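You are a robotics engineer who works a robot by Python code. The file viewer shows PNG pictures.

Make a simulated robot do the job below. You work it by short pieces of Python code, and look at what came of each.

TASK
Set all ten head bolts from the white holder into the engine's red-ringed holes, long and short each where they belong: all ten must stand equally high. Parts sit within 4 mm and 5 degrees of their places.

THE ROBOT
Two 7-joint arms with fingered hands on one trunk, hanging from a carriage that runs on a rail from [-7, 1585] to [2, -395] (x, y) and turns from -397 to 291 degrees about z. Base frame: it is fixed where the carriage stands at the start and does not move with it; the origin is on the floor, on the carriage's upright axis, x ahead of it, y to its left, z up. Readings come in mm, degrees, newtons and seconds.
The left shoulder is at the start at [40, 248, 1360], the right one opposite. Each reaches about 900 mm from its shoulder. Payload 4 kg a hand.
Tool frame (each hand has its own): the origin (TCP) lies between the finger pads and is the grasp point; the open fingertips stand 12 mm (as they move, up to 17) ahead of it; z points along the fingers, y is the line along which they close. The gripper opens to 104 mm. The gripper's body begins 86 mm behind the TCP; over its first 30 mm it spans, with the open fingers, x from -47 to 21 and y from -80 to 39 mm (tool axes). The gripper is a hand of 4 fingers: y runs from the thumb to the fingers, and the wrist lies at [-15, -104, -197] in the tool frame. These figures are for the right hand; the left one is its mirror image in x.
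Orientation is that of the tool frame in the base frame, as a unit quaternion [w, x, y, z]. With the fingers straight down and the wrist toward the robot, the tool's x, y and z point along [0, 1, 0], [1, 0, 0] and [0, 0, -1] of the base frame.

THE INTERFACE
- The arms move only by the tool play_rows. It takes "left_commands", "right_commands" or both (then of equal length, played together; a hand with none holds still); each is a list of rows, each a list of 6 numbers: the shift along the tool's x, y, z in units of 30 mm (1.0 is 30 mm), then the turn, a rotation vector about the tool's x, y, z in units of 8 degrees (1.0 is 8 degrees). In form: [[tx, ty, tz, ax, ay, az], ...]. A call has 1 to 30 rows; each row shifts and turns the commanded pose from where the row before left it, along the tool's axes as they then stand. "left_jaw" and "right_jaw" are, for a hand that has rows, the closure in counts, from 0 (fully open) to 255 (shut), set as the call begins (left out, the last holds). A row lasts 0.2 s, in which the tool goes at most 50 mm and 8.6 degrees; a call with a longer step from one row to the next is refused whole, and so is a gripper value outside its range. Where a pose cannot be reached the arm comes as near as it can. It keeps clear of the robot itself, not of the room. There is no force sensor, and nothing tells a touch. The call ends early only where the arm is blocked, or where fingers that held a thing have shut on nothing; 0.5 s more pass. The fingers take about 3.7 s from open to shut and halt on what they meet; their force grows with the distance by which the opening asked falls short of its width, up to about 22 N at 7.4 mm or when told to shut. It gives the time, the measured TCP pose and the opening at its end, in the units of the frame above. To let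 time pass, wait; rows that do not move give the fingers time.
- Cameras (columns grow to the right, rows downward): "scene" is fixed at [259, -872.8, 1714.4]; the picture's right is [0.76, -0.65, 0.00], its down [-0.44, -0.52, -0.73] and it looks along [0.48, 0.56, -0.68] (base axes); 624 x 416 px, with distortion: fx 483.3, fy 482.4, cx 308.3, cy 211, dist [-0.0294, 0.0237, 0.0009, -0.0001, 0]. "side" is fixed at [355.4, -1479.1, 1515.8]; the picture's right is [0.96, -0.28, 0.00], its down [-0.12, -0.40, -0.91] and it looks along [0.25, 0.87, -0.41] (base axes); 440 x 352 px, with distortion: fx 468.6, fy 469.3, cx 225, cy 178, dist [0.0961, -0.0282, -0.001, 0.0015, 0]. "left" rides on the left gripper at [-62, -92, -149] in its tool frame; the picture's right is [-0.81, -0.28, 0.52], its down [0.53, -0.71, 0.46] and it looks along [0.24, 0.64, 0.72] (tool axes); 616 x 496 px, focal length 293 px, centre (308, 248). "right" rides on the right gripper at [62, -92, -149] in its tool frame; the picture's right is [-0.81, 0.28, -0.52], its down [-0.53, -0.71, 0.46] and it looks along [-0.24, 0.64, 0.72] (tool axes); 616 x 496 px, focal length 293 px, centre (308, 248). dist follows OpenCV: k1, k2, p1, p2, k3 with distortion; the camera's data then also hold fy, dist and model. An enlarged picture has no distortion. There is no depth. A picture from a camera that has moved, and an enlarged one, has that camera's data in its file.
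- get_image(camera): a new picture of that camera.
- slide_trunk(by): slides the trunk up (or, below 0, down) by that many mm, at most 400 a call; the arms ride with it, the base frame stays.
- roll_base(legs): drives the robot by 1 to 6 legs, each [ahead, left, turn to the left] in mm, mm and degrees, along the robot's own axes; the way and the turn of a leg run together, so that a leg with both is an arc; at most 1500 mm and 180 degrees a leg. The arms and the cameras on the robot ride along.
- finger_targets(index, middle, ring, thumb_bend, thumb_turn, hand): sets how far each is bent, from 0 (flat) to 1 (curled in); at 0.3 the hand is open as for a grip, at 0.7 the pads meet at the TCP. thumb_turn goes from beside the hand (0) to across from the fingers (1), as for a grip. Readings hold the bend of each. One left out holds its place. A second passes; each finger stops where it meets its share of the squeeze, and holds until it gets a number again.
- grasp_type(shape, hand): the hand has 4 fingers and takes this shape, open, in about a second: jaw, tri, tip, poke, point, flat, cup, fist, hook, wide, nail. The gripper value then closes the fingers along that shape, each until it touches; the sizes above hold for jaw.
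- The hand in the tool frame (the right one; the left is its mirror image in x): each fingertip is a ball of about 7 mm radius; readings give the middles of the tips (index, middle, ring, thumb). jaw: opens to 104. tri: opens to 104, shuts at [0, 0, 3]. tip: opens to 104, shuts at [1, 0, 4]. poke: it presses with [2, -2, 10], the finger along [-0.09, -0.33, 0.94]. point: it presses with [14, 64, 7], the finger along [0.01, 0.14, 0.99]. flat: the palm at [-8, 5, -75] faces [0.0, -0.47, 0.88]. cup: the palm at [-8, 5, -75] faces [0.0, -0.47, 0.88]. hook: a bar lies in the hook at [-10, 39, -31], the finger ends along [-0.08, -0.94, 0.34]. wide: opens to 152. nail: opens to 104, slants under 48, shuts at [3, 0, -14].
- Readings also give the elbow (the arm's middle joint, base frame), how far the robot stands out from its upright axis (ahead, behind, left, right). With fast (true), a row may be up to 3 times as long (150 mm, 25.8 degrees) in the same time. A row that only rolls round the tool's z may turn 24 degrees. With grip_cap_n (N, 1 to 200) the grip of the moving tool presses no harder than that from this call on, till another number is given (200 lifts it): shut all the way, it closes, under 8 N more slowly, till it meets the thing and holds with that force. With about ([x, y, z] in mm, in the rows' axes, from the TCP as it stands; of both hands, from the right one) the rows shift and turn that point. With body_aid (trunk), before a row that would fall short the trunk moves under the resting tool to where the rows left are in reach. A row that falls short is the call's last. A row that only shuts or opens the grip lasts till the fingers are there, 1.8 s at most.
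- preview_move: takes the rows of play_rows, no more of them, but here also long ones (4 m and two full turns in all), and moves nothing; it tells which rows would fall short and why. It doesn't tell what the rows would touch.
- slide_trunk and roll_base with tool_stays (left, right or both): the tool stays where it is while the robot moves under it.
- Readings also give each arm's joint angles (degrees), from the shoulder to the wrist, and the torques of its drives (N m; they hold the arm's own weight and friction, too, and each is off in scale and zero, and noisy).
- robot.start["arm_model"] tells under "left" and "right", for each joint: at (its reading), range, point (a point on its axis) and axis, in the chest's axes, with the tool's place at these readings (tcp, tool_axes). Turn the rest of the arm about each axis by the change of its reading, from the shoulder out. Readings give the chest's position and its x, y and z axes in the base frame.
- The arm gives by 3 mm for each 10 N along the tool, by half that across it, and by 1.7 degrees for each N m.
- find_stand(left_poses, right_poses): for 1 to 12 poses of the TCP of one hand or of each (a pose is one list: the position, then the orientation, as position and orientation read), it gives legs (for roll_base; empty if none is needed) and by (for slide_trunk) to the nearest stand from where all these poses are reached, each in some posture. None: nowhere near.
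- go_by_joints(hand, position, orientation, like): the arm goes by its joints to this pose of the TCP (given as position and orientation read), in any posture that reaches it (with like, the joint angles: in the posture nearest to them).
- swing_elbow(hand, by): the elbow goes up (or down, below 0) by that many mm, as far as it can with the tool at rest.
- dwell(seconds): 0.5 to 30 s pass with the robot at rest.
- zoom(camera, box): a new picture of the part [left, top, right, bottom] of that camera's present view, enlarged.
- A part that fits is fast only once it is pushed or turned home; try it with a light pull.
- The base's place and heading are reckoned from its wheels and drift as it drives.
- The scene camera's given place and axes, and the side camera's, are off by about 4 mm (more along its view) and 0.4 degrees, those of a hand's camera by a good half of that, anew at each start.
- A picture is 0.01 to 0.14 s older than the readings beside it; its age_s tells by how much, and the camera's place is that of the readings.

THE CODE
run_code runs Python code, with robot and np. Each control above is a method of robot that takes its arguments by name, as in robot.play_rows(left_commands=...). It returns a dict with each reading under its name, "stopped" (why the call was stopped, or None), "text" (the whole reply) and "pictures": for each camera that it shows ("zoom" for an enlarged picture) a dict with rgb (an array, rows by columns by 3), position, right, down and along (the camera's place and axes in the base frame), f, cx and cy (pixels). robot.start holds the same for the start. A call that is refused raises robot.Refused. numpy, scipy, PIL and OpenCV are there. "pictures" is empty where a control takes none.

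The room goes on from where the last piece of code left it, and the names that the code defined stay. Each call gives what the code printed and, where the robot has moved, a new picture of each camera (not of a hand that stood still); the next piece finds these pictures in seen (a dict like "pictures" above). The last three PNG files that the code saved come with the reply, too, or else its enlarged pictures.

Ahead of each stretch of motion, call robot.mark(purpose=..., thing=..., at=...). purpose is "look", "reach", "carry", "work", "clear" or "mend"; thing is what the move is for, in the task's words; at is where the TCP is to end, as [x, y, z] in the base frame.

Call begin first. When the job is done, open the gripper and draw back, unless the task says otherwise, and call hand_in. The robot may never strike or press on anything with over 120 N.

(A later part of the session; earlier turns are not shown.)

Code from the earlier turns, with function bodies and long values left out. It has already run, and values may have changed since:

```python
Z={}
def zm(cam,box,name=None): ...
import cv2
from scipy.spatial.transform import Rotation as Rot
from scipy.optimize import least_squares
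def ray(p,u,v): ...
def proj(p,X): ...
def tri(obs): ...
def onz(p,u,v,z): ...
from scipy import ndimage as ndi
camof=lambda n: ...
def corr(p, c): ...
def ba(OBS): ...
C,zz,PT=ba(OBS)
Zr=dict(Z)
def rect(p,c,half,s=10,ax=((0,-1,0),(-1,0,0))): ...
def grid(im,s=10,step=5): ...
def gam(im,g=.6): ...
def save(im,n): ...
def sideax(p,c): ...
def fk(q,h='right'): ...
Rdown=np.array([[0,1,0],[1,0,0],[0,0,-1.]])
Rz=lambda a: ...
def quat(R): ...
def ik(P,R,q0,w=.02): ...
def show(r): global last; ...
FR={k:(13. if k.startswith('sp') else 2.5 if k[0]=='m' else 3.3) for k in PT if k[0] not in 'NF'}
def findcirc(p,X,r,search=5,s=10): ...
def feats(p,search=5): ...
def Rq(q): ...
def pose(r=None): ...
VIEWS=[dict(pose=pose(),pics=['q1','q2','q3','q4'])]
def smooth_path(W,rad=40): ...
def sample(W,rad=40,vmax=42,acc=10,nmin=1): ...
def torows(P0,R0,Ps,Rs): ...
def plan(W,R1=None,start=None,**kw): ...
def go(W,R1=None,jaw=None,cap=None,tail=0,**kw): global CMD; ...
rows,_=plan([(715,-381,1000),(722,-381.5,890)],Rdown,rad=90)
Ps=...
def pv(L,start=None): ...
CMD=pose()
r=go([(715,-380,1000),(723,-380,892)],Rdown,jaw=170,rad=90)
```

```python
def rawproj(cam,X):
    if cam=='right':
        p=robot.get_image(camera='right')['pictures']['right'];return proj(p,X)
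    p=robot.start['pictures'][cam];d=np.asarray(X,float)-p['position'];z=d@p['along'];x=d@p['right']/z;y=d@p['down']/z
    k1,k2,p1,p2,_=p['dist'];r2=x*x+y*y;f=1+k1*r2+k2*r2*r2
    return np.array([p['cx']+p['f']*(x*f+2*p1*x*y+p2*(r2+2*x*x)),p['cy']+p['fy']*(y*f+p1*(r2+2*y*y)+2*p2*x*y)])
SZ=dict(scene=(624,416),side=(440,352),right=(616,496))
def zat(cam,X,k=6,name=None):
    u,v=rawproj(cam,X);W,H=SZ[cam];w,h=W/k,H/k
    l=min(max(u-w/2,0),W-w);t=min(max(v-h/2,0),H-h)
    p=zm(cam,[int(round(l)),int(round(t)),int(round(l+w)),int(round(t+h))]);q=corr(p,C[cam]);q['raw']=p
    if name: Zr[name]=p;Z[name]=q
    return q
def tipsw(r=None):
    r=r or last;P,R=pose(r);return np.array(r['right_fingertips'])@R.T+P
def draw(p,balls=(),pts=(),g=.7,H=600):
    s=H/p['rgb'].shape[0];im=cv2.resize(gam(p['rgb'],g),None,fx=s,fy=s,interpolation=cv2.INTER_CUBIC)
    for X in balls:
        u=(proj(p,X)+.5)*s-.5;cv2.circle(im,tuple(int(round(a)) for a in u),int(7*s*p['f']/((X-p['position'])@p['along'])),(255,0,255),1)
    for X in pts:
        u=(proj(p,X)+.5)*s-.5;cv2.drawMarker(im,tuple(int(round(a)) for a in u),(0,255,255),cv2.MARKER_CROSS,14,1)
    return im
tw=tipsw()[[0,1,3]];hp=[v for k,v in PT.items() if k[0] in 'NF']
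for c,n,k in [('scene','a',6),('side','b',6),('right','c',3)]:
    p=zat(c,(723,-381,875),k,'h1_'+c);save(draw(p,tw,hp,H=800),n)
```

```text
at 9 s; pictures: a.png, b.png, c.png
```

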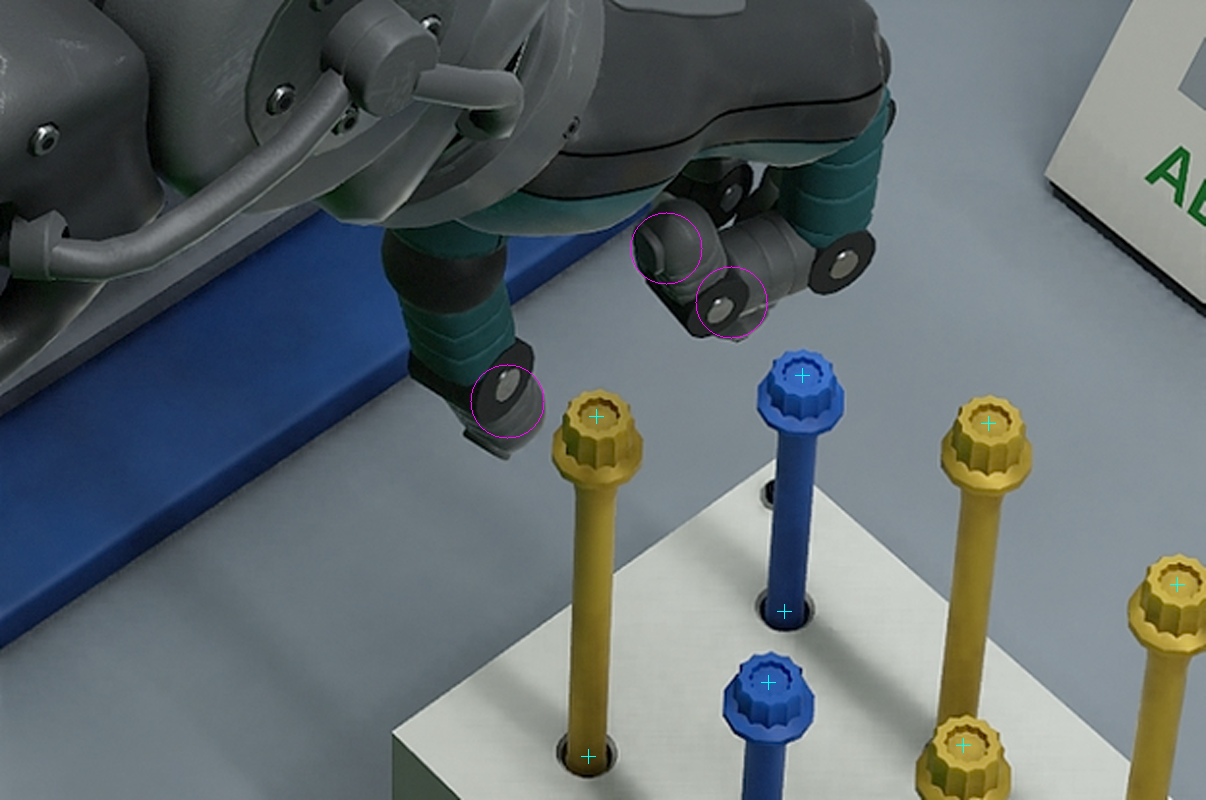

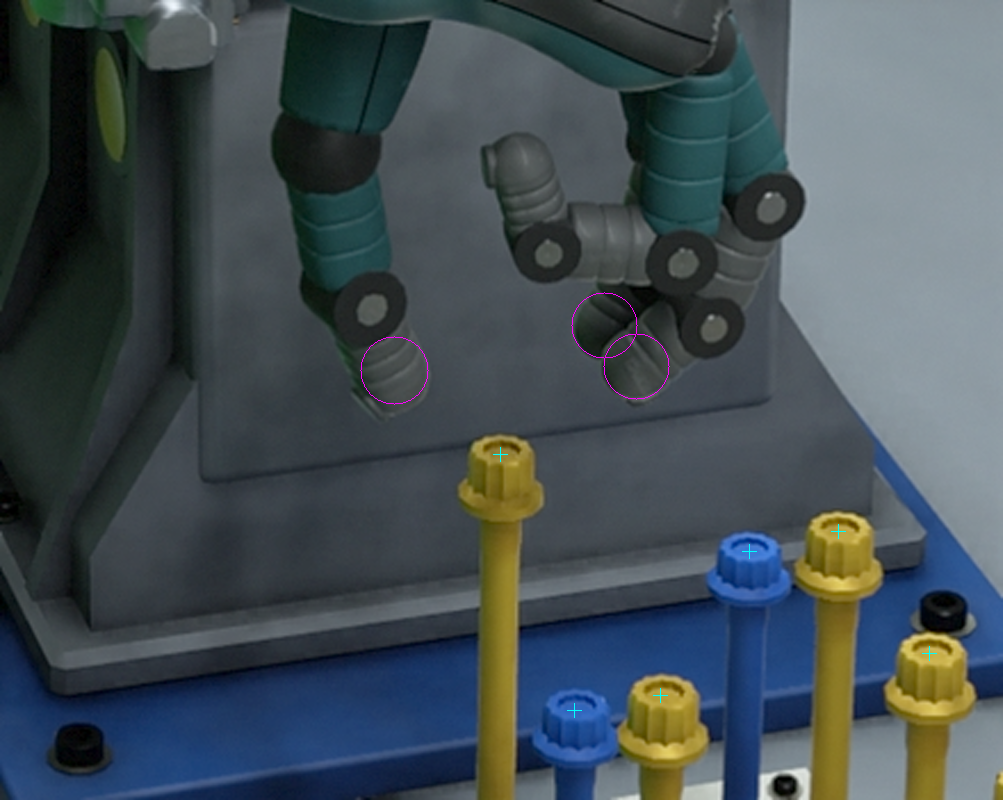

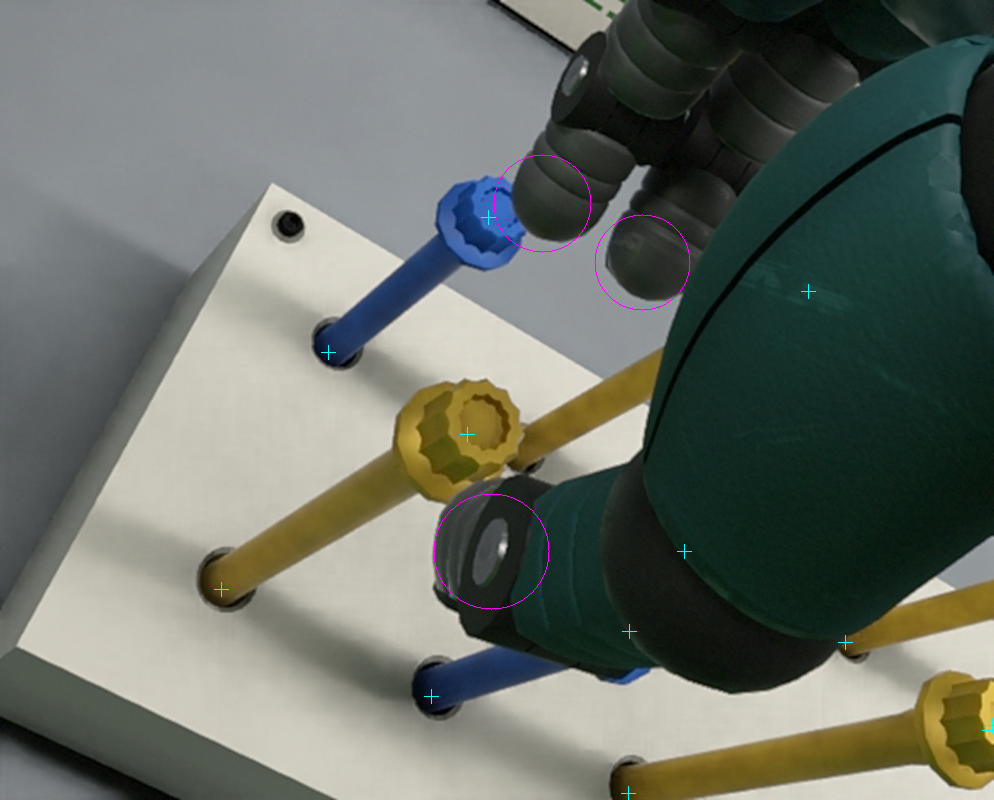

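```python
VIEWS.append(dict(pose=pose(),pics=['h1_right'],tips=last['right_fingertips']))
CMD=pose()
robot.mark(purpose='reach',thing='long gold head bolt in the holder',at=[720.7,-381.3,867.3])
r=go([(720.7,-381.3,867.3)],Rdown,acc=7)
r=robot.play_rows(right_commands=[[0]*6],right_jaw=255,grip_cap_n=12);show(r)
def look3(X,k=(6,6,4),pts=(),name='a',tag=None):
    tw=tipsw()[[0,1,3]];ims=[]
    for c,kk in zip(['scene','side','right'],k):
        p=zat(c,X,kk,tag and tag+'_'+c);im=draw(p,tw,pts,H=700);w=im.shape[1];ims.append(im[:,w//2-280:w//2+280])
    save(np.hstack(ims),name)
look3(pose()[0]-[0,0,15])
```

```text
t 10.1 stop None P [721.0, -380.4, 867.1] q [-0.001, 0.706, 0.708, 0.0] w 35.3
  tips [[8.5, 23.7, 4.3], [-9.1, 24.5, 4.8], [-24.8, -7.2, -55.7], [-0.6, -25.0, 2.7]] J [-24.6, 11.2, 65.8, 94.6, 26.6, -56.7, 0.6] tq [-2.51, 8.5, 3.24, 8.65, 0.06, 0.5, -0.04] chest [0.2, -157.5, 1360.5]
  rows 4 err [ 0.3  0.9 -0.2] [0.08 0.08 0.16]
t 12.0 stop None P [720.8, -381.2, 869.0] q [0.0, 0.706, 0.708, 0.001] w 9.6
  tips [[9.1, 13.2, 2.7], [-8.6, 11.4, 2.8], [-25.1, -6.4, -59.6], [1.1, -9.7, 3.0]] J [-24.6, 11.3, 65.8, 94.7, 26.6, -56.7, 0.6] tq [-2.29, 8.01, 2.77, 7.63, 0.04, 0.27, -0.05] chest [0.3, -157.5, 1360.6]
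at 12 s; pictures: scene, right, side, a.png
```

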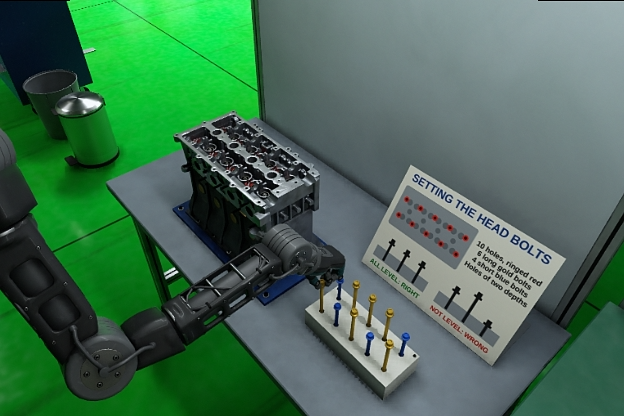

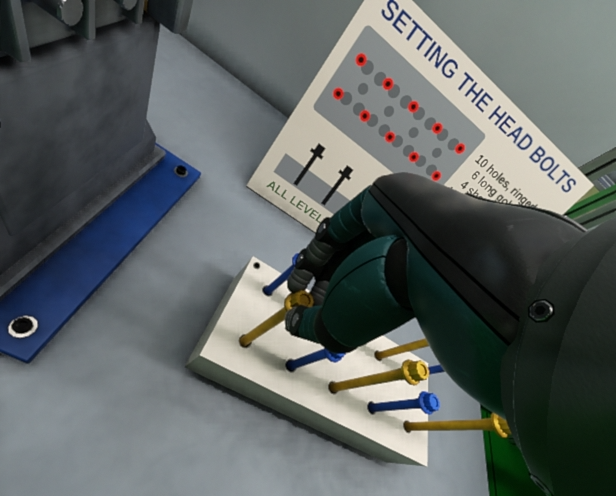

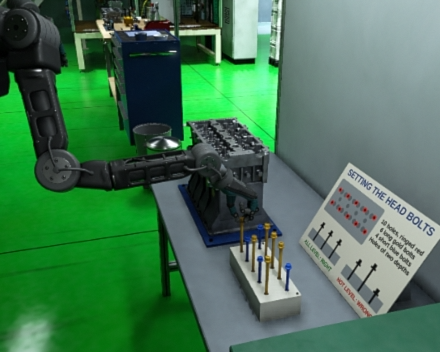

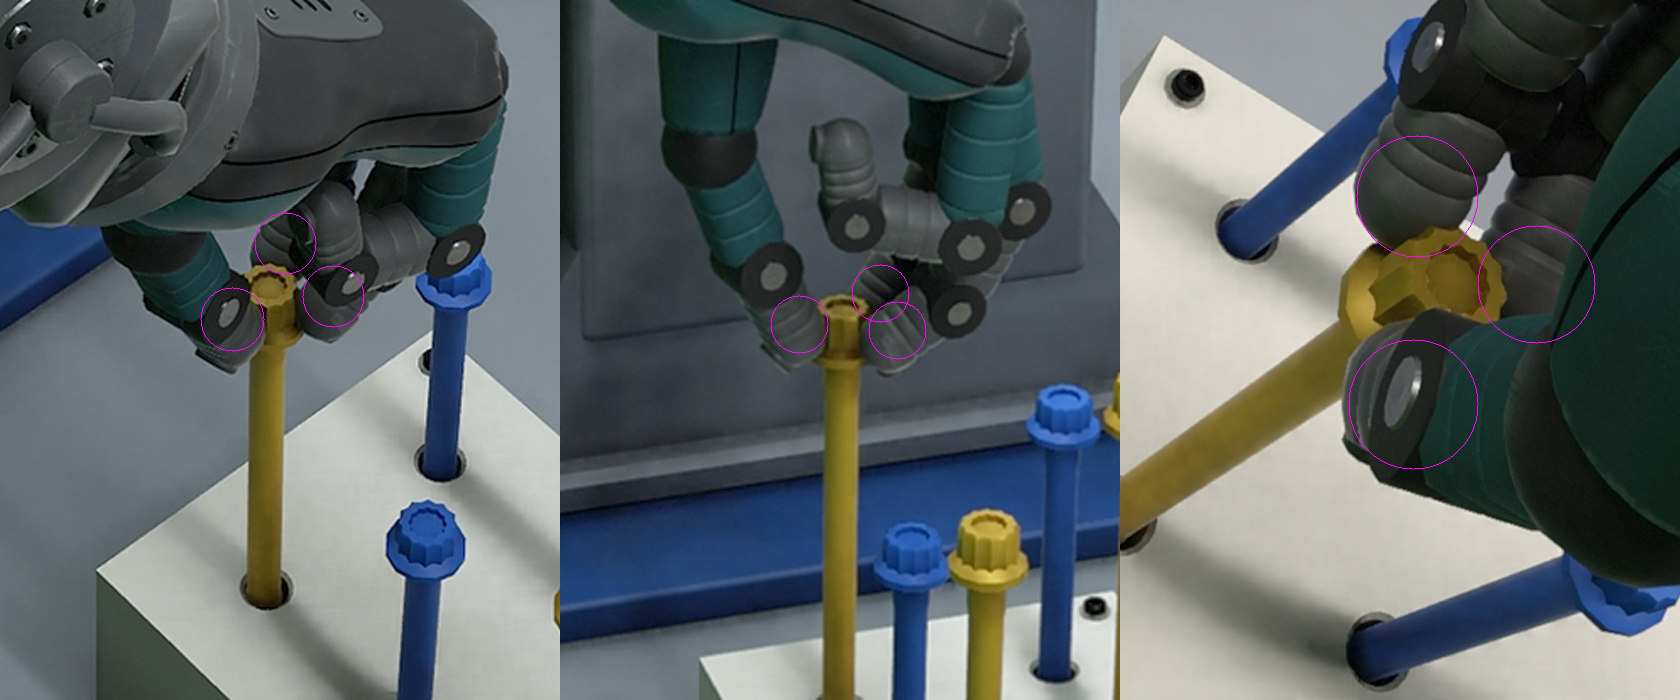

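```python
# engine frame from the bearing-cap holes
ks=['no','ni','fi','fo'];A=np.array([PT[k+str(i)][:2] for k in ks for i in (1,2,3,4)])
B=np.array([(x,y) for x in (-73.9,-37.9,37.9,73.9) for y in (120,40,-40,-120)])
EC=A.mean(0);Ac=A-EC;EA=np.degrees(np.arctan2((B[:,0]*Ac[:,1]-B[:,1]*Ac[:,0]).sum(),(B*Ac).sum()))
HOLE={n+str(i):(Rz(EA)@[x,160-80*i,0])[:2]+EC for n,x in (('n',-41),('f',41)) for i in range(5)}
print(EC,EA,HOLE)
h=HOLE['f0'];tg=(h[0]-1.5,h[1],1165)
W=[(720.7,-381.3,1020),(770,-290,1175),(815,110,1175),tg]
rows,_=plan(W,rad=80);print(len(rows));t=robot.preview_move(right_commands=rows)['text'];print(t)
if t.startswith('every'):
    robot.mark(purpose='carry',thing='long gold head bolt to a red-ringed hole',at=[float(a) for a in tg])
    r=go(W,rad=80,acc=8)
    look3(pose()[0]-[0,0,90],k=(3,3,2))
```

```text
[779.78 -12.06] 0.11857302752809881 {'n0': array([738.45, 147.85]), 'n1': array([738.61,  67.85]), 'n2': array([738.78, -12.15]), 'n3': array([738.94, -92.15]), 'n4': array([ 739.11, -172.15]), 'f0': array([820.45, 148.02]), 'f1': array([820.61,  68.02]), 'f2': array([820.78, -11.98]), 'f3': array([820.94, -91.98]), 'f4': array([ 821.11, -171.98])}
23
every row is in reach
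right fingertips at the last pose, as now bent (base frame): [[833.0, 158.0, 1160.0], [831.0, 141.0, 1160.0], [814.0, 124.0, 1223.0], [810.0, 150.0, 1160.0]]
t 17.3 stop None P [819.2, 148.2, 1162.0] q [0.003, 0.707, 0.708, -0.001] w 6.9
  tips [[8.4, 13.2, 4.0], [-8.9, 9.8, 3.7], [-25.7, -3.8, -66.4], [-0.1, -7.8, 2.3]] J [55.3, 41.1, -20.2, 64.5, 12.5, -91.7, 51.7] tq [15.63, 5.83, 3.67, 6.95, -0.5, 0.34, -0.02] chest [0.2, -157.4, 1360.6]
  rows 24 err [ 0.25  0.18 -3.  ] [-0.32 -0.16  0.08]
at 17 s; pictures: scene, right, side, a.png
```

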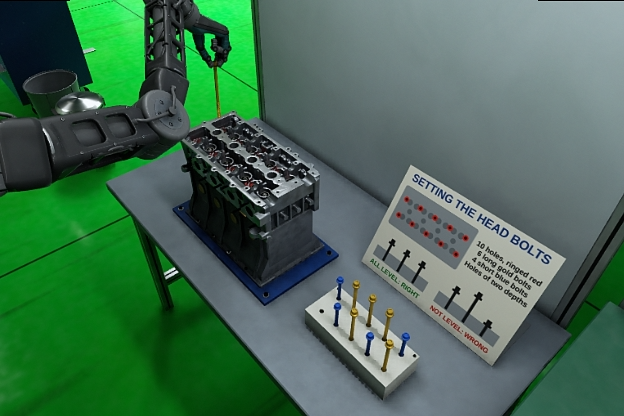

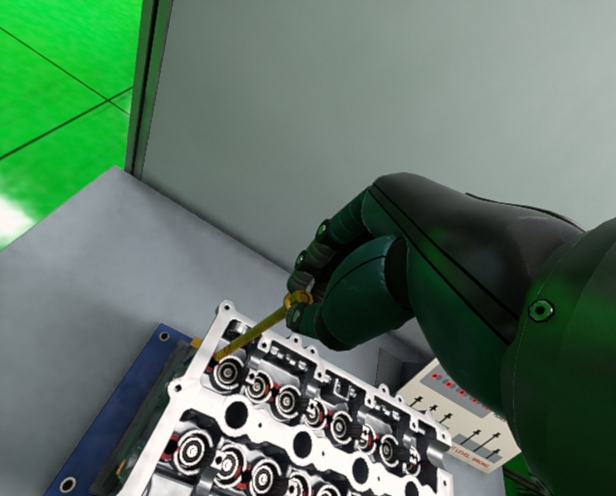

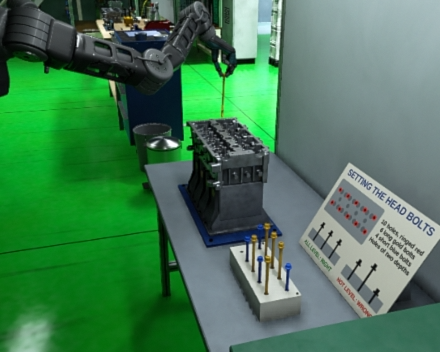

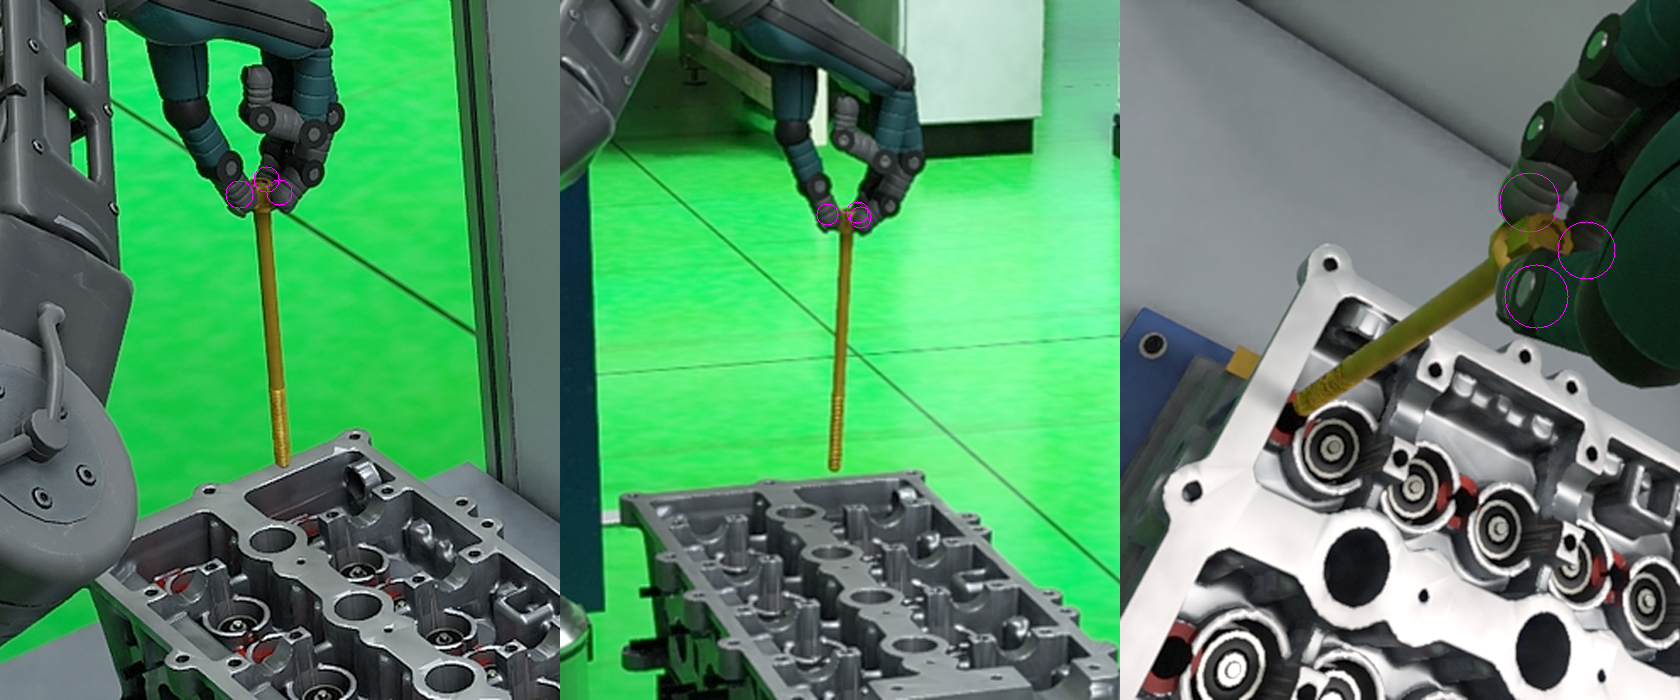

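```python
for k in FR:
    if k.startswith('sp'):FR[k]=12.2
    if k[0]=='m':FR[k]=2.25
def register(ps,sig=(3,3,3,.4,.4,.4),search=5,quiet=False):
    ob=[(i,k,v[0]) for i,p in enumerate(ps) for k,v in feats(p,search).items()]
    def f(c):
        Q=[corr(p,c) for p in ps];r=[]
        for i,k,uv in ob:
            q=Q[i];r+=list((proj(q,PT[k])-uv)*((PT[k]-q['position'])@q['along'])/q['f']/.15)
        return np.r_[r,c/np.array(sig)]
    s=least_squares(f,np.zeros(6),loss='soft_l1')
    if not quiet:print('  reg n',len(ob),'c',s.x,'med',round(float(np.median(np.abs(s.fun[:-6])))*.15,2))
    return s.x,ob
def tiles(cam,boxes):
    out=[]
    for b in boxes:
        p=zm(cam,b);q=corr(p,C[cam]);q['raw']=p;out.append(q)
    return out
rt=tiles('right',[[x,y,x+124,y+100] for x,y in [(160,290),(110,396),(200,370),(270,330),(290,396),(340,370)]])
st=tiles('scene',[[190,105,294,174],[185,130,289,199],[220,145,324,214]])
dt=tiles('side',[[183,108,256,166],[200,112,273,170]])
cr,obr=register(rt);cs,obs_=register(st);cd,obd=register(dt)
VIEWS.append(dict(pose=pose(),tiles=rt))
P=pose()[0];c=np.r_[HOLE['f0'],P[2]-80]
ims=[]
for cam,k,cc in [('scene',5,cs),('side',5,cd),('right',4.5,cr)]:
    p=corr(zat(cam,c+[0,0,10*(cam=='right')],k),cc);ims.append(grid(gam(rect(p,c,(20,95),6,sideax(p,c)),.8),6,10))
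save(np.hstack(ims),'a')
rt2=[corr(p,cr) for p in rt];ims=[]
for k in ['f0','f1','f2','f3','n0','n1']:
    X=np.r_[HOLE[k],960.5];p=corr(zat('right',X,6),cr);ims.append(grid(gam(rect(p,X,16,12),.45),12))
save(np.vstack([np.hstack(ims[:3]),np.hstack(ims[3:])]),'b')
```

```text
reg n 31 c [-1.59  1.91  3.15  0.11  0.3   0.06] med 0.08
  reg n 70 c [ 0.32 -0.44  0.53 -0.02 -0.02  0.02] med 0.06
  reg n 40 c [-2.89  1.5   0.09  0.05  0.13 -0.16] med 0.07
at 17 s; pictures: a.png, b.png
```

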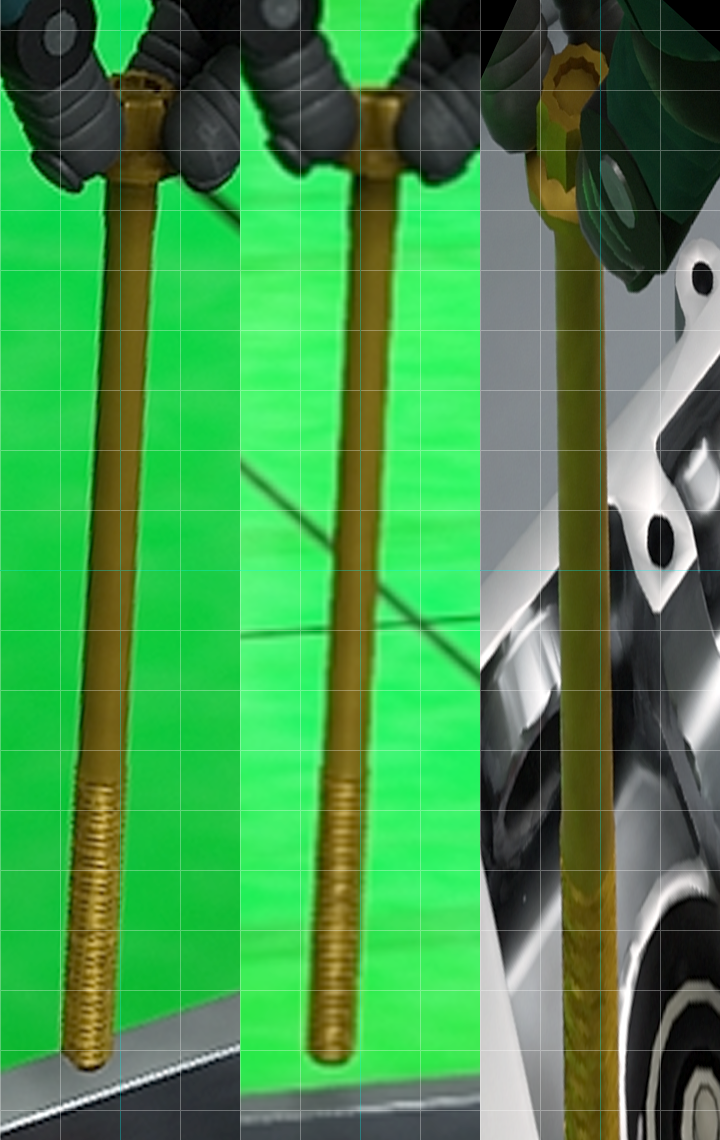

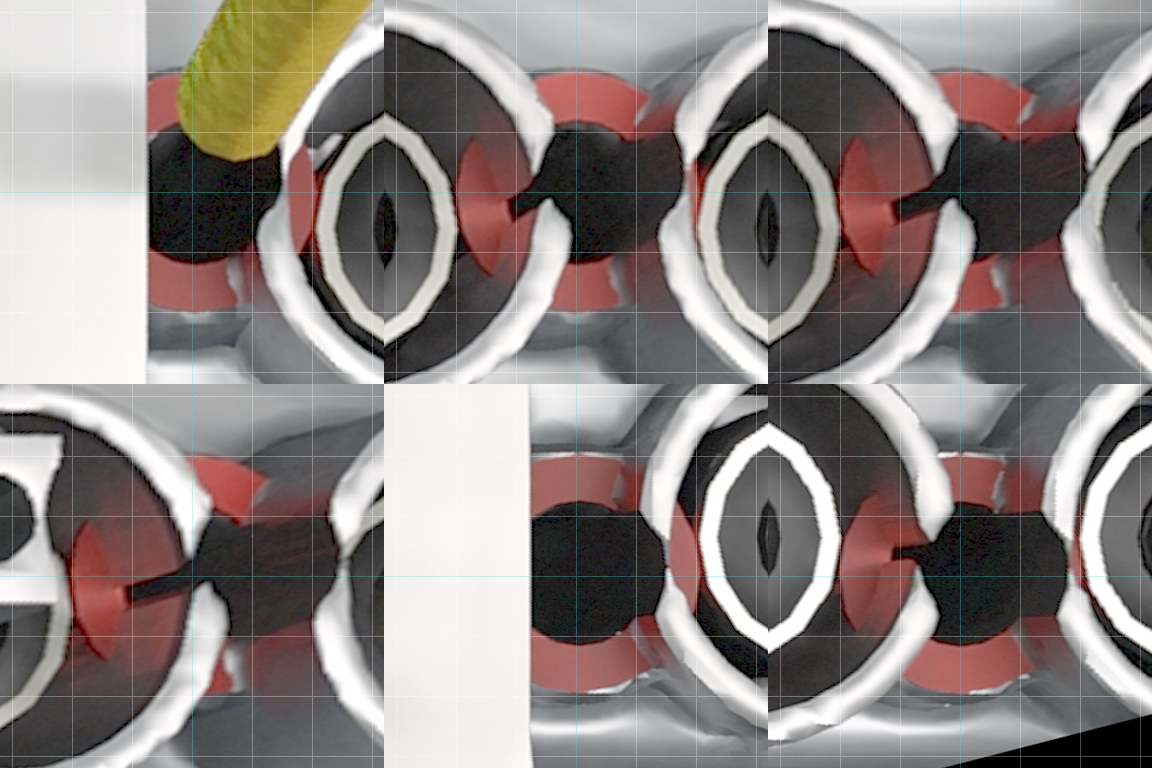

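```python
CC=dict(scene=cs,side=cd,right=cr)
def edges(p,c,z0,z1,u=(0,0),s=8,half=18,col='gold'):
    # axis guess: passes c=(x,y) at mid height with slope u; returns image points on the bolt's centre line
    zc=(z0+z1)/2;X=np.r_[c,zc];a0=np.array(sideax(p,X)[0]);a1=-np.r_[u,1.]
    im=rect(p,X,(half,(z1-z0)/2),s,(a0,a1)).astype(np.float32)
    valid=im.sum(2)>0;im=cv2.GaussianBlur(im,(0,0),sigmaX=.8,sigmaY=5)
    R,G,B=im[...,0],im[...,1],im[...,2]
    if col=='gold': m=((R-B)/(R+B+12)>.3)&(G<1.35*R)&(G>.5*R)
    else: m=((B-R)/(R+B+12)>.3)&(B>1.15*G)
    gr=np.linalg.norm(np.gradient(np.sqrt(np.maximum(im,0)+5),axis=1),axis=2)
    H,Wd=m.shape;w=8*s;k=np.r_[-np.ones(2*s),np.ones(w+1),-np.ones(2*s)]
    sc=ndi.correlate1d(m.astype(float),k,axis=1,mode='constant');ys=np.arange(4,H-4,4);best=(-1e9,)
    for sl in np.arange(-.14,.14,.003):
        xs=np.clip((np.arange(Wd)[:,None]+sl*(ys-H/2)).round().astype(int),0,Wd-1);t=sc[ys,xs].sum(1)
        if t.max()>best[0]:best=(t.max(),sl,t.argmax())
    _,sl,x0=best;out=[]
    for y in ys[::2]:
        xc=x0+sl*(y-H/2);e=[]
        if xc<w/2+12 or xc>Wd-w/2-13 or not valid[y,int(xc)-w//2-8:int(xc)+w//2+8].all() or sc[y,int(round(xc))]<.55*w: continue
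        for sg in(-1,1):
            i=np.arange(int(round(xc+sg*w/2))-9,int(round(xc+sg*w/2))+10);g=gr[y,i]**3;e.append((g*i).sum()/(g.sum()+1e-9))
        if abs((e[1]-e[0])/s-8)>.9: continue
        out.append(proj(p,X+a0*((np.mean(e)+.5)/s-half)+a1*((y+.5)/s-(z1-z0)/2)))
    return np.array(out)
def fitaxis(ps,c,z0,z1,col='gold',u=(0,0)):
    zc=(z0+z1)/2;x=np.r_[c,u]
    for it in range(2):
        E=[]
        for p in ps:
            e=edges(p,x[:2],z0,z1,x[2:],col=col,half=18 if it==0 else 10)
            E.append(np.array([ray(p,*q)[1] for q in e]).reshape(-1,3))
        def f(x,split=False):
            r=[]
            for p,D in zip(ps,E):
                n=np.cross(D,np.r_[x[2:],1]);n/=np.linalg.norm(n,axis=1)[:,None];r.append(n@(np.r_[x[:2],zc]-p['position']))
            return r if split else np.concatenate(r)
        x=least_squares(f,x,loss='soft_l1',f_scale=.2).x
    print('  axis fit',[(len(r),round(float(np.median(r)),2),round(float(np.std(r)),2)) if len(r) else 0 for r in f(x,True)])
    return (lambda z:np.r_[x[:2]+x[2:]*(z-zc),z]),x[2:]
def regright():
    p=corr(corr(robot.get_image(camera='right')['pictures']['right'],C['right']),CC['right'])
    uv=np.array([proj(p,PT[k]) for k in FR]);uv=uv[(uv[:,0]>5)&(uv[:,0]<500)&(uv[:,1]>5)&(uv[:,1]<490)]
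    uv=uv[~((uv[:,0]>300)&(uv[:,1]>190)&(uv[:,1]<340))];boxes=[]
    while len(uv) and len(boxes)<7:
        cand=[(x,y) for x in range(0,463,22) for y in list(range(0,372,20))+[372]]
        ins=[(uv[:,0]>x+8)&(uv[:,0]<x+146)&(uv[:,1]>y+8)&(uv[:,1]<y+118) for x,y in cand];i=int(np.argmax([a.sum() for a in ins]))
        if not ins[i].any():break
        x,y=cand[i];boxes.append([x,y,x+154,y+124]);uv=uv[~ins[i]]
    return register(tiles('right',boxes),search=7)[0]
LEN=dict(gold=162,blue=130)
def measure(hn,col='gold',name='a',zlow=None):
    P,R=pose();L=LEN[col];z1=P[2]-22;z0=max(P[2]-L+5,zlow or 975);c=P+R[:,2]*20;c[2]=(z0+z1)/2
    if np.linalg.norm(c[:2]-HOLE[hn])<8:c[:2]=HOLE[hn]
    CC['right']=regright()
    ps=[corr(zat(cam,c+[0,0,12*(cam=='right')],k),CC[cam]) for cam,k in [('scene',5),('side',5),('right',4.5)]]
    ax,u=fitaxis(ps,c[:2],z0,z1,col)
    ims=[];cc=np.r_[HOLE[hn],P[2]-80]
    for p in ps:
        a=sideax(p,cc);im=grid(gam(rect(p,cc,(20,95),5,a),.8),5,10)
        for z in np.arange(P[2]-L,P[2]+1,L/10):
            o=p['position'];d=ax(z)-o;n=np.cross(*a);Y=o+d*((cc-o)@n)/(d@n)-cc
            cv2.circle(im,(int(round((Y@a[0]+20)*5-.5)),int(round((Y@a[1]+95)*5-.5))),1,(255,0,255),-1)
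        ims.append(im)
    save(np.hstack(ims),name)
    print('  head-hole',ax(P[2])[:2]-HOLE[hn],'tip-hole',ax(P[2]-L)[:2]-HOLE[hn],'tilt',np.degrees(u),'head-TCP',ax(P[2])[:2]-P[:2])
    return ax,u
ax,u=measure('f0')
```

```text
reg n 41 c [-1.34  1.43  3.09  0.05  0.26  0.05] med 0.09
  axis fit [(134, -0.03, 0.07), (134, 0.04, 0.06), (123, 0.01, 0.06)]
  head-hole [4.46 1.98] tip-hole [-4.02  4.2 ] tilt [ 3.   -0.79] head-TCP [5.71 1.8 ]
at 17 s; pictures: a.png
```

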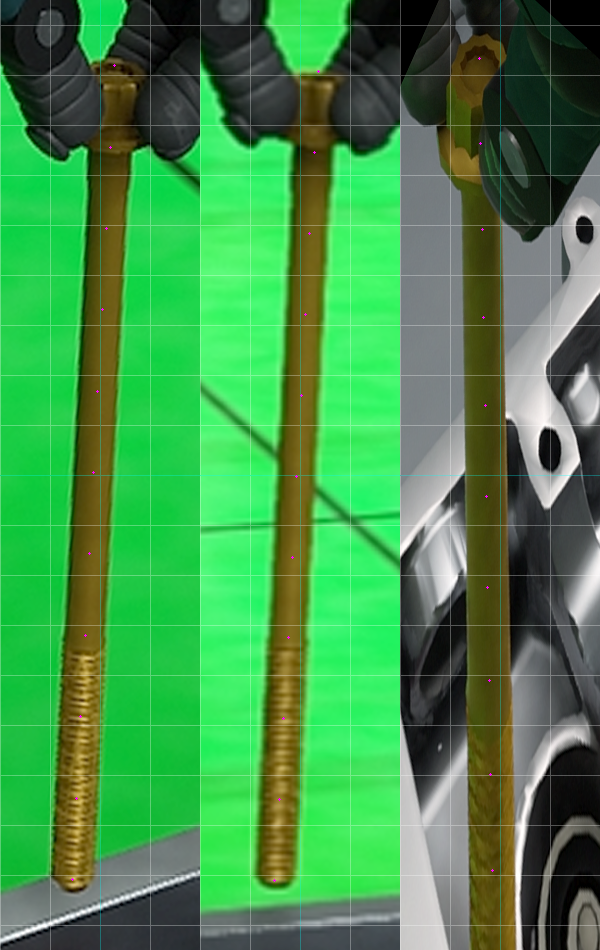

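```python
def aligned(ax,u,hn):
    P,R=pose();d=np.r_[u,1];d/=np.linalg.norm(d);v=np.cross(d,[0,0,1]);dR=Rot.from_rotvec(v).as_matrix()
    return CMD[0]+np.r_[HOLE[hn]-ax(P[2])[:2],0],dR@CMD[1]
P1,R1=aligned(ax,u,'f0');P1[2]-=23
robot.mark(purpose='carry',thing='long gold head bolt into the red-ringed hole',at=P1.tolist())
r=go([P1],R1,acc=7)
ax,u=measure('f0',zlow=992)
```

```text
t 18.5 stop None P [815.0, 146.5, 1140.2] q [0.022, 0.706, 0.708, 0.012] w 6.9
  tips [[7.9, 12.5, 4.1], [-8.9, 9.8, 3.7], [-25.7, -3.8, -66.4], [-0.1, -7.8, 2.3]] J [50.8, 41.8, -20.5, 68.1, 10.9, -90.2, 54.5] tq [15.5, 6.27, 3.89, 6.54, -0.49, 0.41, -0.05] chest [0.1, -157.5, 1360.6]
  rows 4 err [ 0.52  0.46 -1.8 ] [-0.03  0.24  0.16]
  reg n 30 c [-2.48  1.43  1.73 -0.01  0.08  0.05] med 0.09
  axis fit [(124, -0.04, 0.07), (126, 0.05, 0.07), (101, 0.02, 0.08)]
  head-hole [-1.47 -0.11] tip-hole [-2.82 -2.51] tilt [0.48 0.85] head-TCP [3.97 1.41]
at 18 s; pictures: scene, right, side, a.png
```

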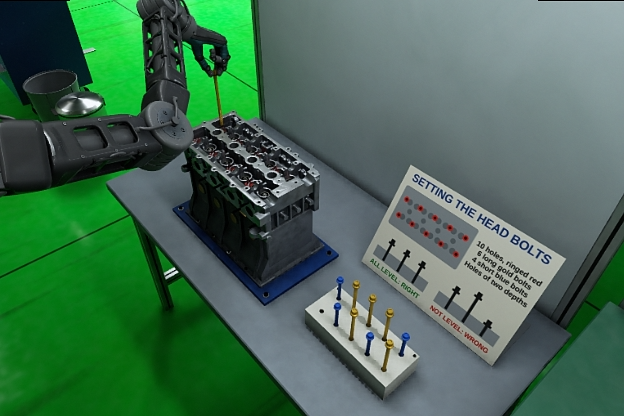

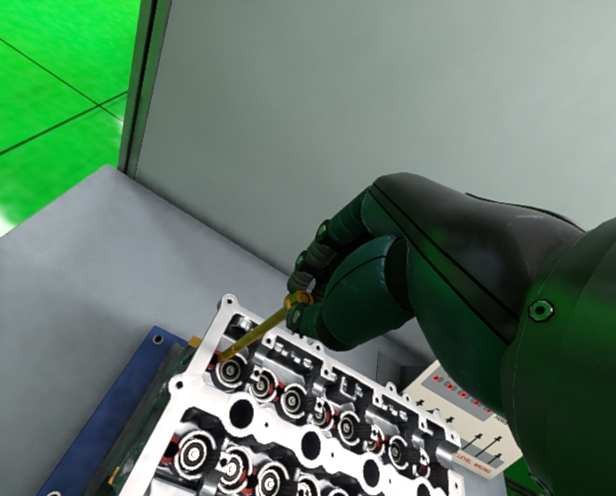

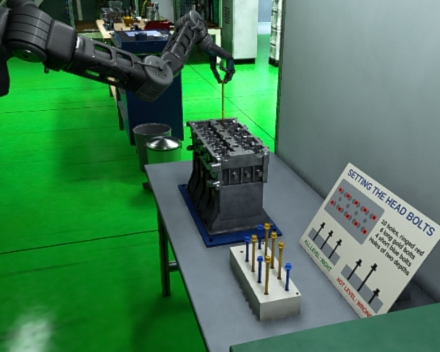

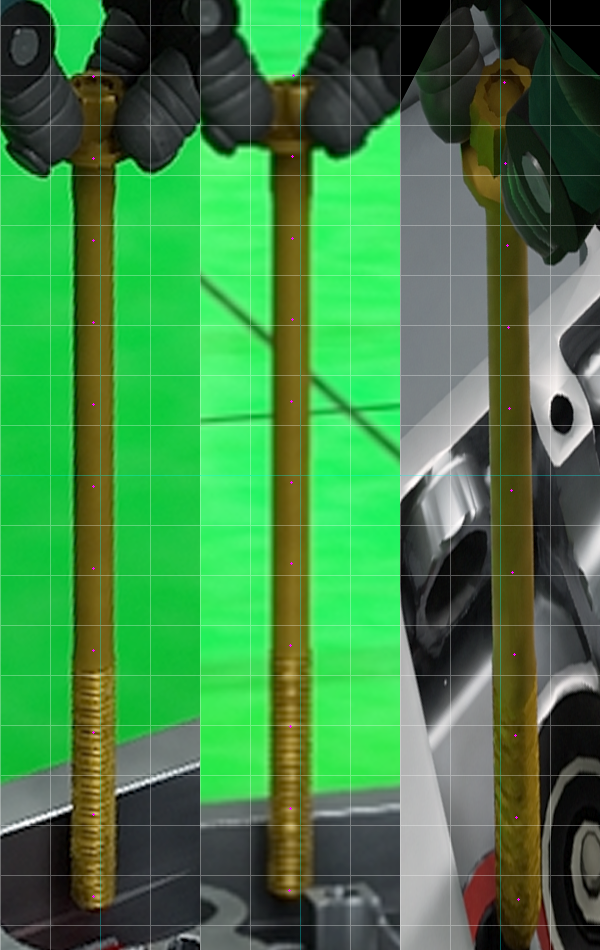

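```python
def campose():
    p=corr(corr(robot.get_image(camera='right')['pictures']['right'],C['right']),CC['right']);return p['position'],np.stack([p['right'],p['down'],p['along']],1)
def incam(ax,u):
    o,Rc=campose();d=np.r_[u,1];d/=np.linalg.norm(d);X=ax(pose()[0][2]);print('  cam',o,'bolt in cam',Rc.T@(X-o),np.degrees(Rc.T@d))
incam(ax,u)
P1,R1=aligned(ax,u,'f0');P1[2]-=2
r=go([P1],R1,acc=7,nmin=2)
ax,u=measure('f0',zlow=992);incam(ax,u)
```

```text
cam [ 716.25  210.61 1280.48] bolt in cam [ -0.82  30.64 182.27] [ 30.66 -28.39 -39.2 ]
t 19.3 stop None P [816.0, 146.8, 1136.9] q [0.024, 0.706, 0.707, 0.018] w 5.2
  tips [[7.9, 12.5, 4.1], [-8.9, 9.8, 3.7], [-25.7, -3.8, -66.4], [0.5, -8.8, 2.4]] J [50.1, 41.9, -20.3, 68.5, 10.6, -89.4, 55.0] tq [15.15, 6.89, 3.99, 7.17, -0.59, 0.44, -0.01] chest [0.1, -157.5, 1360.6]
  rows 2 err [ 0.05  0.65 -3.1 ] [-0.55  0.07  0.09]
  reg n 32 c [-1.74  0.32  2.33  0.1   0.16 -0.  ] med 0.08
  axis fit [(121, 0.03, 0.07), (122, -0.02, 0.09), (109, 0.01, 0.06)]
  head-hole [-0.79  0.34] tip-hole [6.35 1.16] tilt [-2.53 -0.29] head-TCP [3.65 1.57]
  cam [ 716.03  209.78 1277.93] bolt in cam [ -1.91  31.84 182.71] [ 30.62 -26.4  -40.59]
at 19 s; pictures: scene, side, a.png
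```

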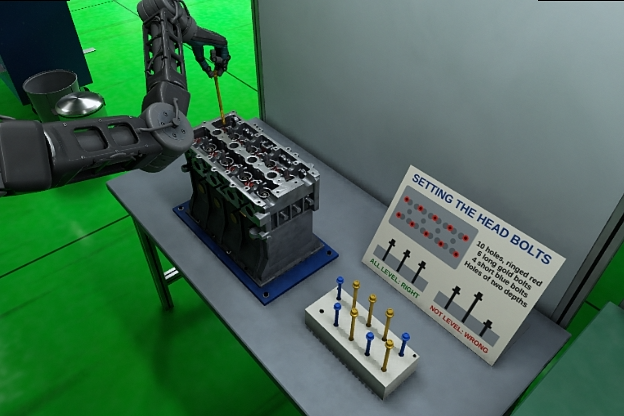

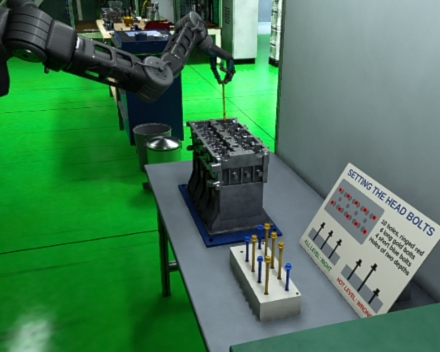

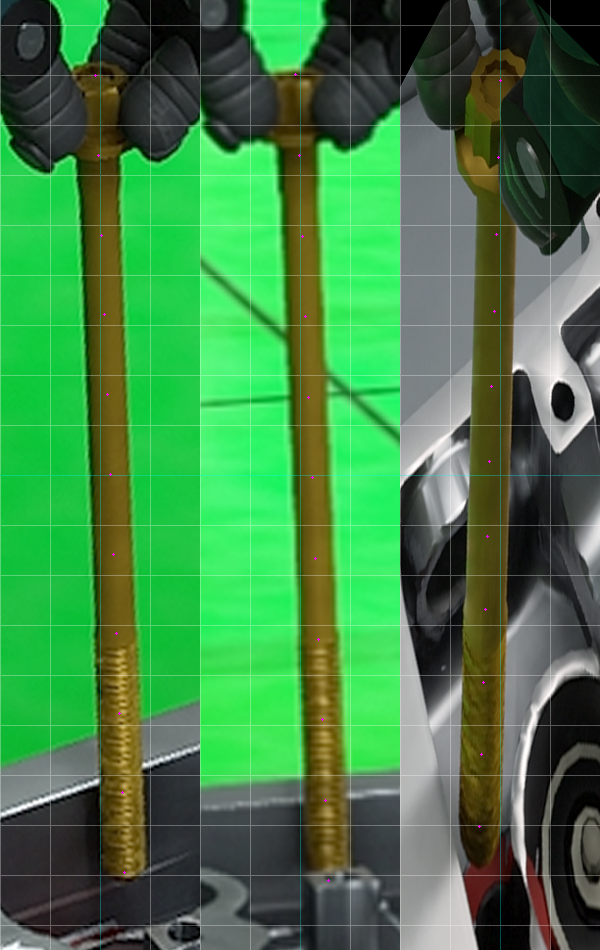

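```python
def quick(hn,col='gold',zlow=992):
    P,R=pose();L=LEN[col];z1=P[2]-22;z0=max(P[2]-L+5,zlow);c=np.r_[HOLE[hn],(z0+z1)/2]
    ps=[corr(zat(cam,c+[0,0,12*(cam=='right')],k),CC[cam]) for cam,k in [('scene',5),('side',5),('right',4.5)]]
    ax,u=fitaxis(ps,c[:2],z0,z1,col)
    print('  head-hole',ax(P[2])[:2]-HOLE[hn],'tip-hole',ax(P[2]-L)[:2]-HOLE[hn],'tilt',np.degrees(u));return ax,u
quick('f0')
for i in range(3):
    r=robot.dwell(seconds=.5);show(r);print(r['right_bend']);ax,u=quick('f0')
look3(pose()[0]-[0,0,10],k=(6,6,6))
```

```text
axis fit [(121, 0.03, 0.07), (122, -0.02, 0.09), (110, 0.01, 0.06)]
  head-hole [-0.79  0.34] tip-hole [6.35 1.17] tilt [-2.53 -0.29]
t 19.8 stop None P [816.0, 146.8, 1137.0] q [0.024, 0.706, 0.707, 0.019] w 5.2
  tips [[7.9, 12.5, 4.1], [-8.9, 9.8, 3.7], [-25.7, -3.8, -66.4], [0.5, -8.8, 2.4]] J [50.2, 41.9, -20.3, 68.5, 10.6, -89.4, 55.0] tq [15.74, 6.64, 3.77, 6.75, -0.56, 0.39, -0.06] chest [0.1, -157.5, 1360.6]
[0.67, 0.68, 1.0, 0.69, 1.0]
  axis fit [(121, 0.02, 0.07), (122, -0.01, 0.09), (113, 0.0, 0.07)]
  head-hole [-0.76  0.38] tip-hole [6.25 1.14] tilt [-2.48 -0.27]
t 20.3 stop None P [816.0, 146.8, 1137.1] q [0.024, 0.706, 0.707, 0.019] w 5.2
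  tips [[7.9, 12.5, 4.1], [-8.9, 9.8, 3.7], [-25.7, -3.8, -66.4], [0.5, -8.8, 2.4]] J [50.2, 41.9, -20.3, 68.5, 10.6, -89.4, 55.0] tq [15.5, 6.48, 3.81, 6.8, -0.58, 0.4, -0.04] chest [0.1, -157.5, 1360.6]
[0.67, 0.68, 1.0, 0.69, 1.0]
  axis fit [(121, -0.02, 0.07), (122, 0.02, 0.07), (113, 0.01, 0.07)]
  head-hole [-0.78  0.36] tip-hole [6.26 1.13] tilt [-2.49 -0.27]
t 20.8 stop None P [816.0, 146.8, 1137.1] q [0.024, 0.706, 0.707, 0.019] w 5.2
  tips [[7.9, 12.5, 4.1], [-8.9, 9.8, 3.7], [-25.7, -3.8, -66.4], [0.5, -8.8, 2.4]] J [50.2, 41.9, -20.3, 68.5, 10.6, -89.4, 55.0] tq [15.45, 6.44, 3.76, 6.81, -0.57, 0.38, -0.06] chest [0.1, -157.5, 1360.6]
[0.67, 0.68, 1.0, 0.69, 1.0]
  axis fit [(122, 0.0, 0.07), (122, 0.01, 0.09), (114, 0.01, 0.07)]
  head-hole [-0.77  0.47] tip-hole [6.27 1.22] tilt [-2.49 -0.26]
at 21 s; pictures: scene, side, a.png
```

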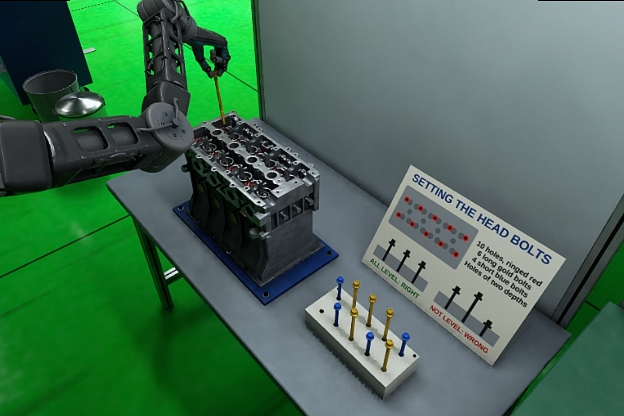

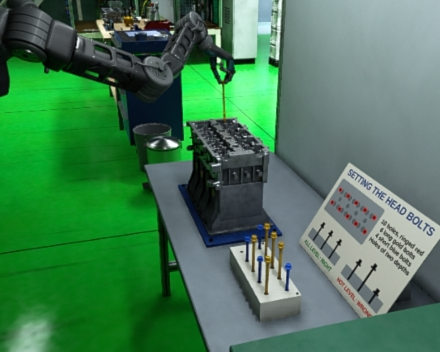

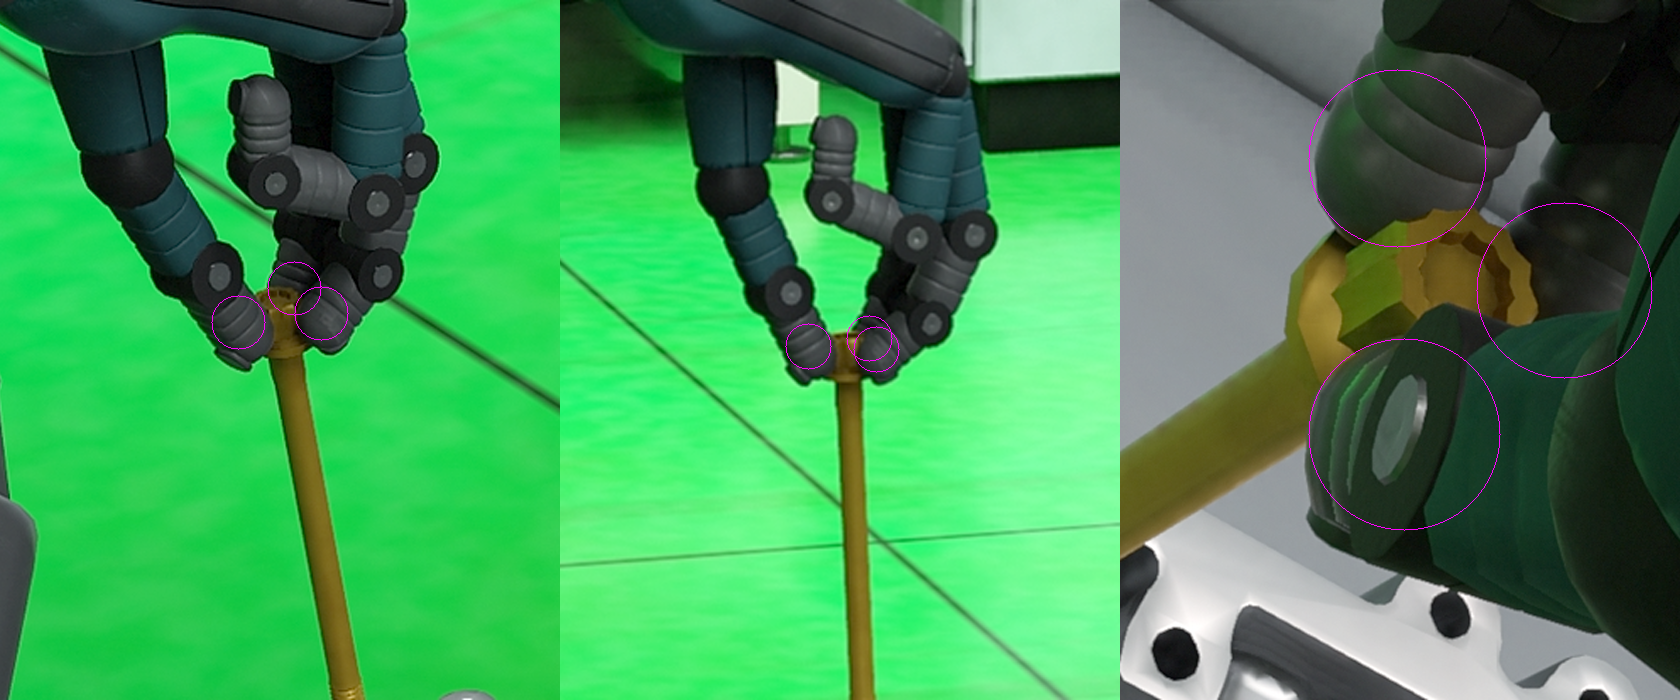

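```python
P1,R1=aligned(ax,u,'f0')
r=go([P1+[0,0,.01]],R1,acc=7,nmin=3)
ax,u=measure('f0',zlow=992);incam(ax,u)
```

```text
t 21.6 stop None P [816.0, 146.8, 1136.7] q [0.01, 0.707, 0.707, 0.006] w 5.2
  tips [[7.9, 12.5, 4.1], [-8.9, 9.8, 3.7], [-25.7, -3.8, -66.4], [0.5, -8.8, 2.4]] J [51.4, 41.4, -19.9, 66.4, 11.8, -89.7, 53.8] tq [15.73, 6.02, 3.78, 6.79, -0.46, 0.32, -0.07] chest [0.2, -157.5, 1360.6]
  rows 3 err [-0.73  1.12 -3.31] [-0.12 -0.31  0.02]
  reg n 32 c [-2.95  2.61  1.31  0.25  0.27  0.25] med 0.08
  axis fit [(122, 0.05, 0.06), (122, -0.03, 0.07), (118, -0.01, 0.06)]
  head-hole [-0.15  0.44] tip-hole [1.85 1.48] tilt [-0.71 -0.37] head-TCP [4.29 1.66]
  cam [ 721.63  209.4  1280.34] bolt in cam [ -1.53  31.46 181.9 ] [ 30.5  -26.42 -40.67]
at 22 s; pictures: scene, side, a.png
```

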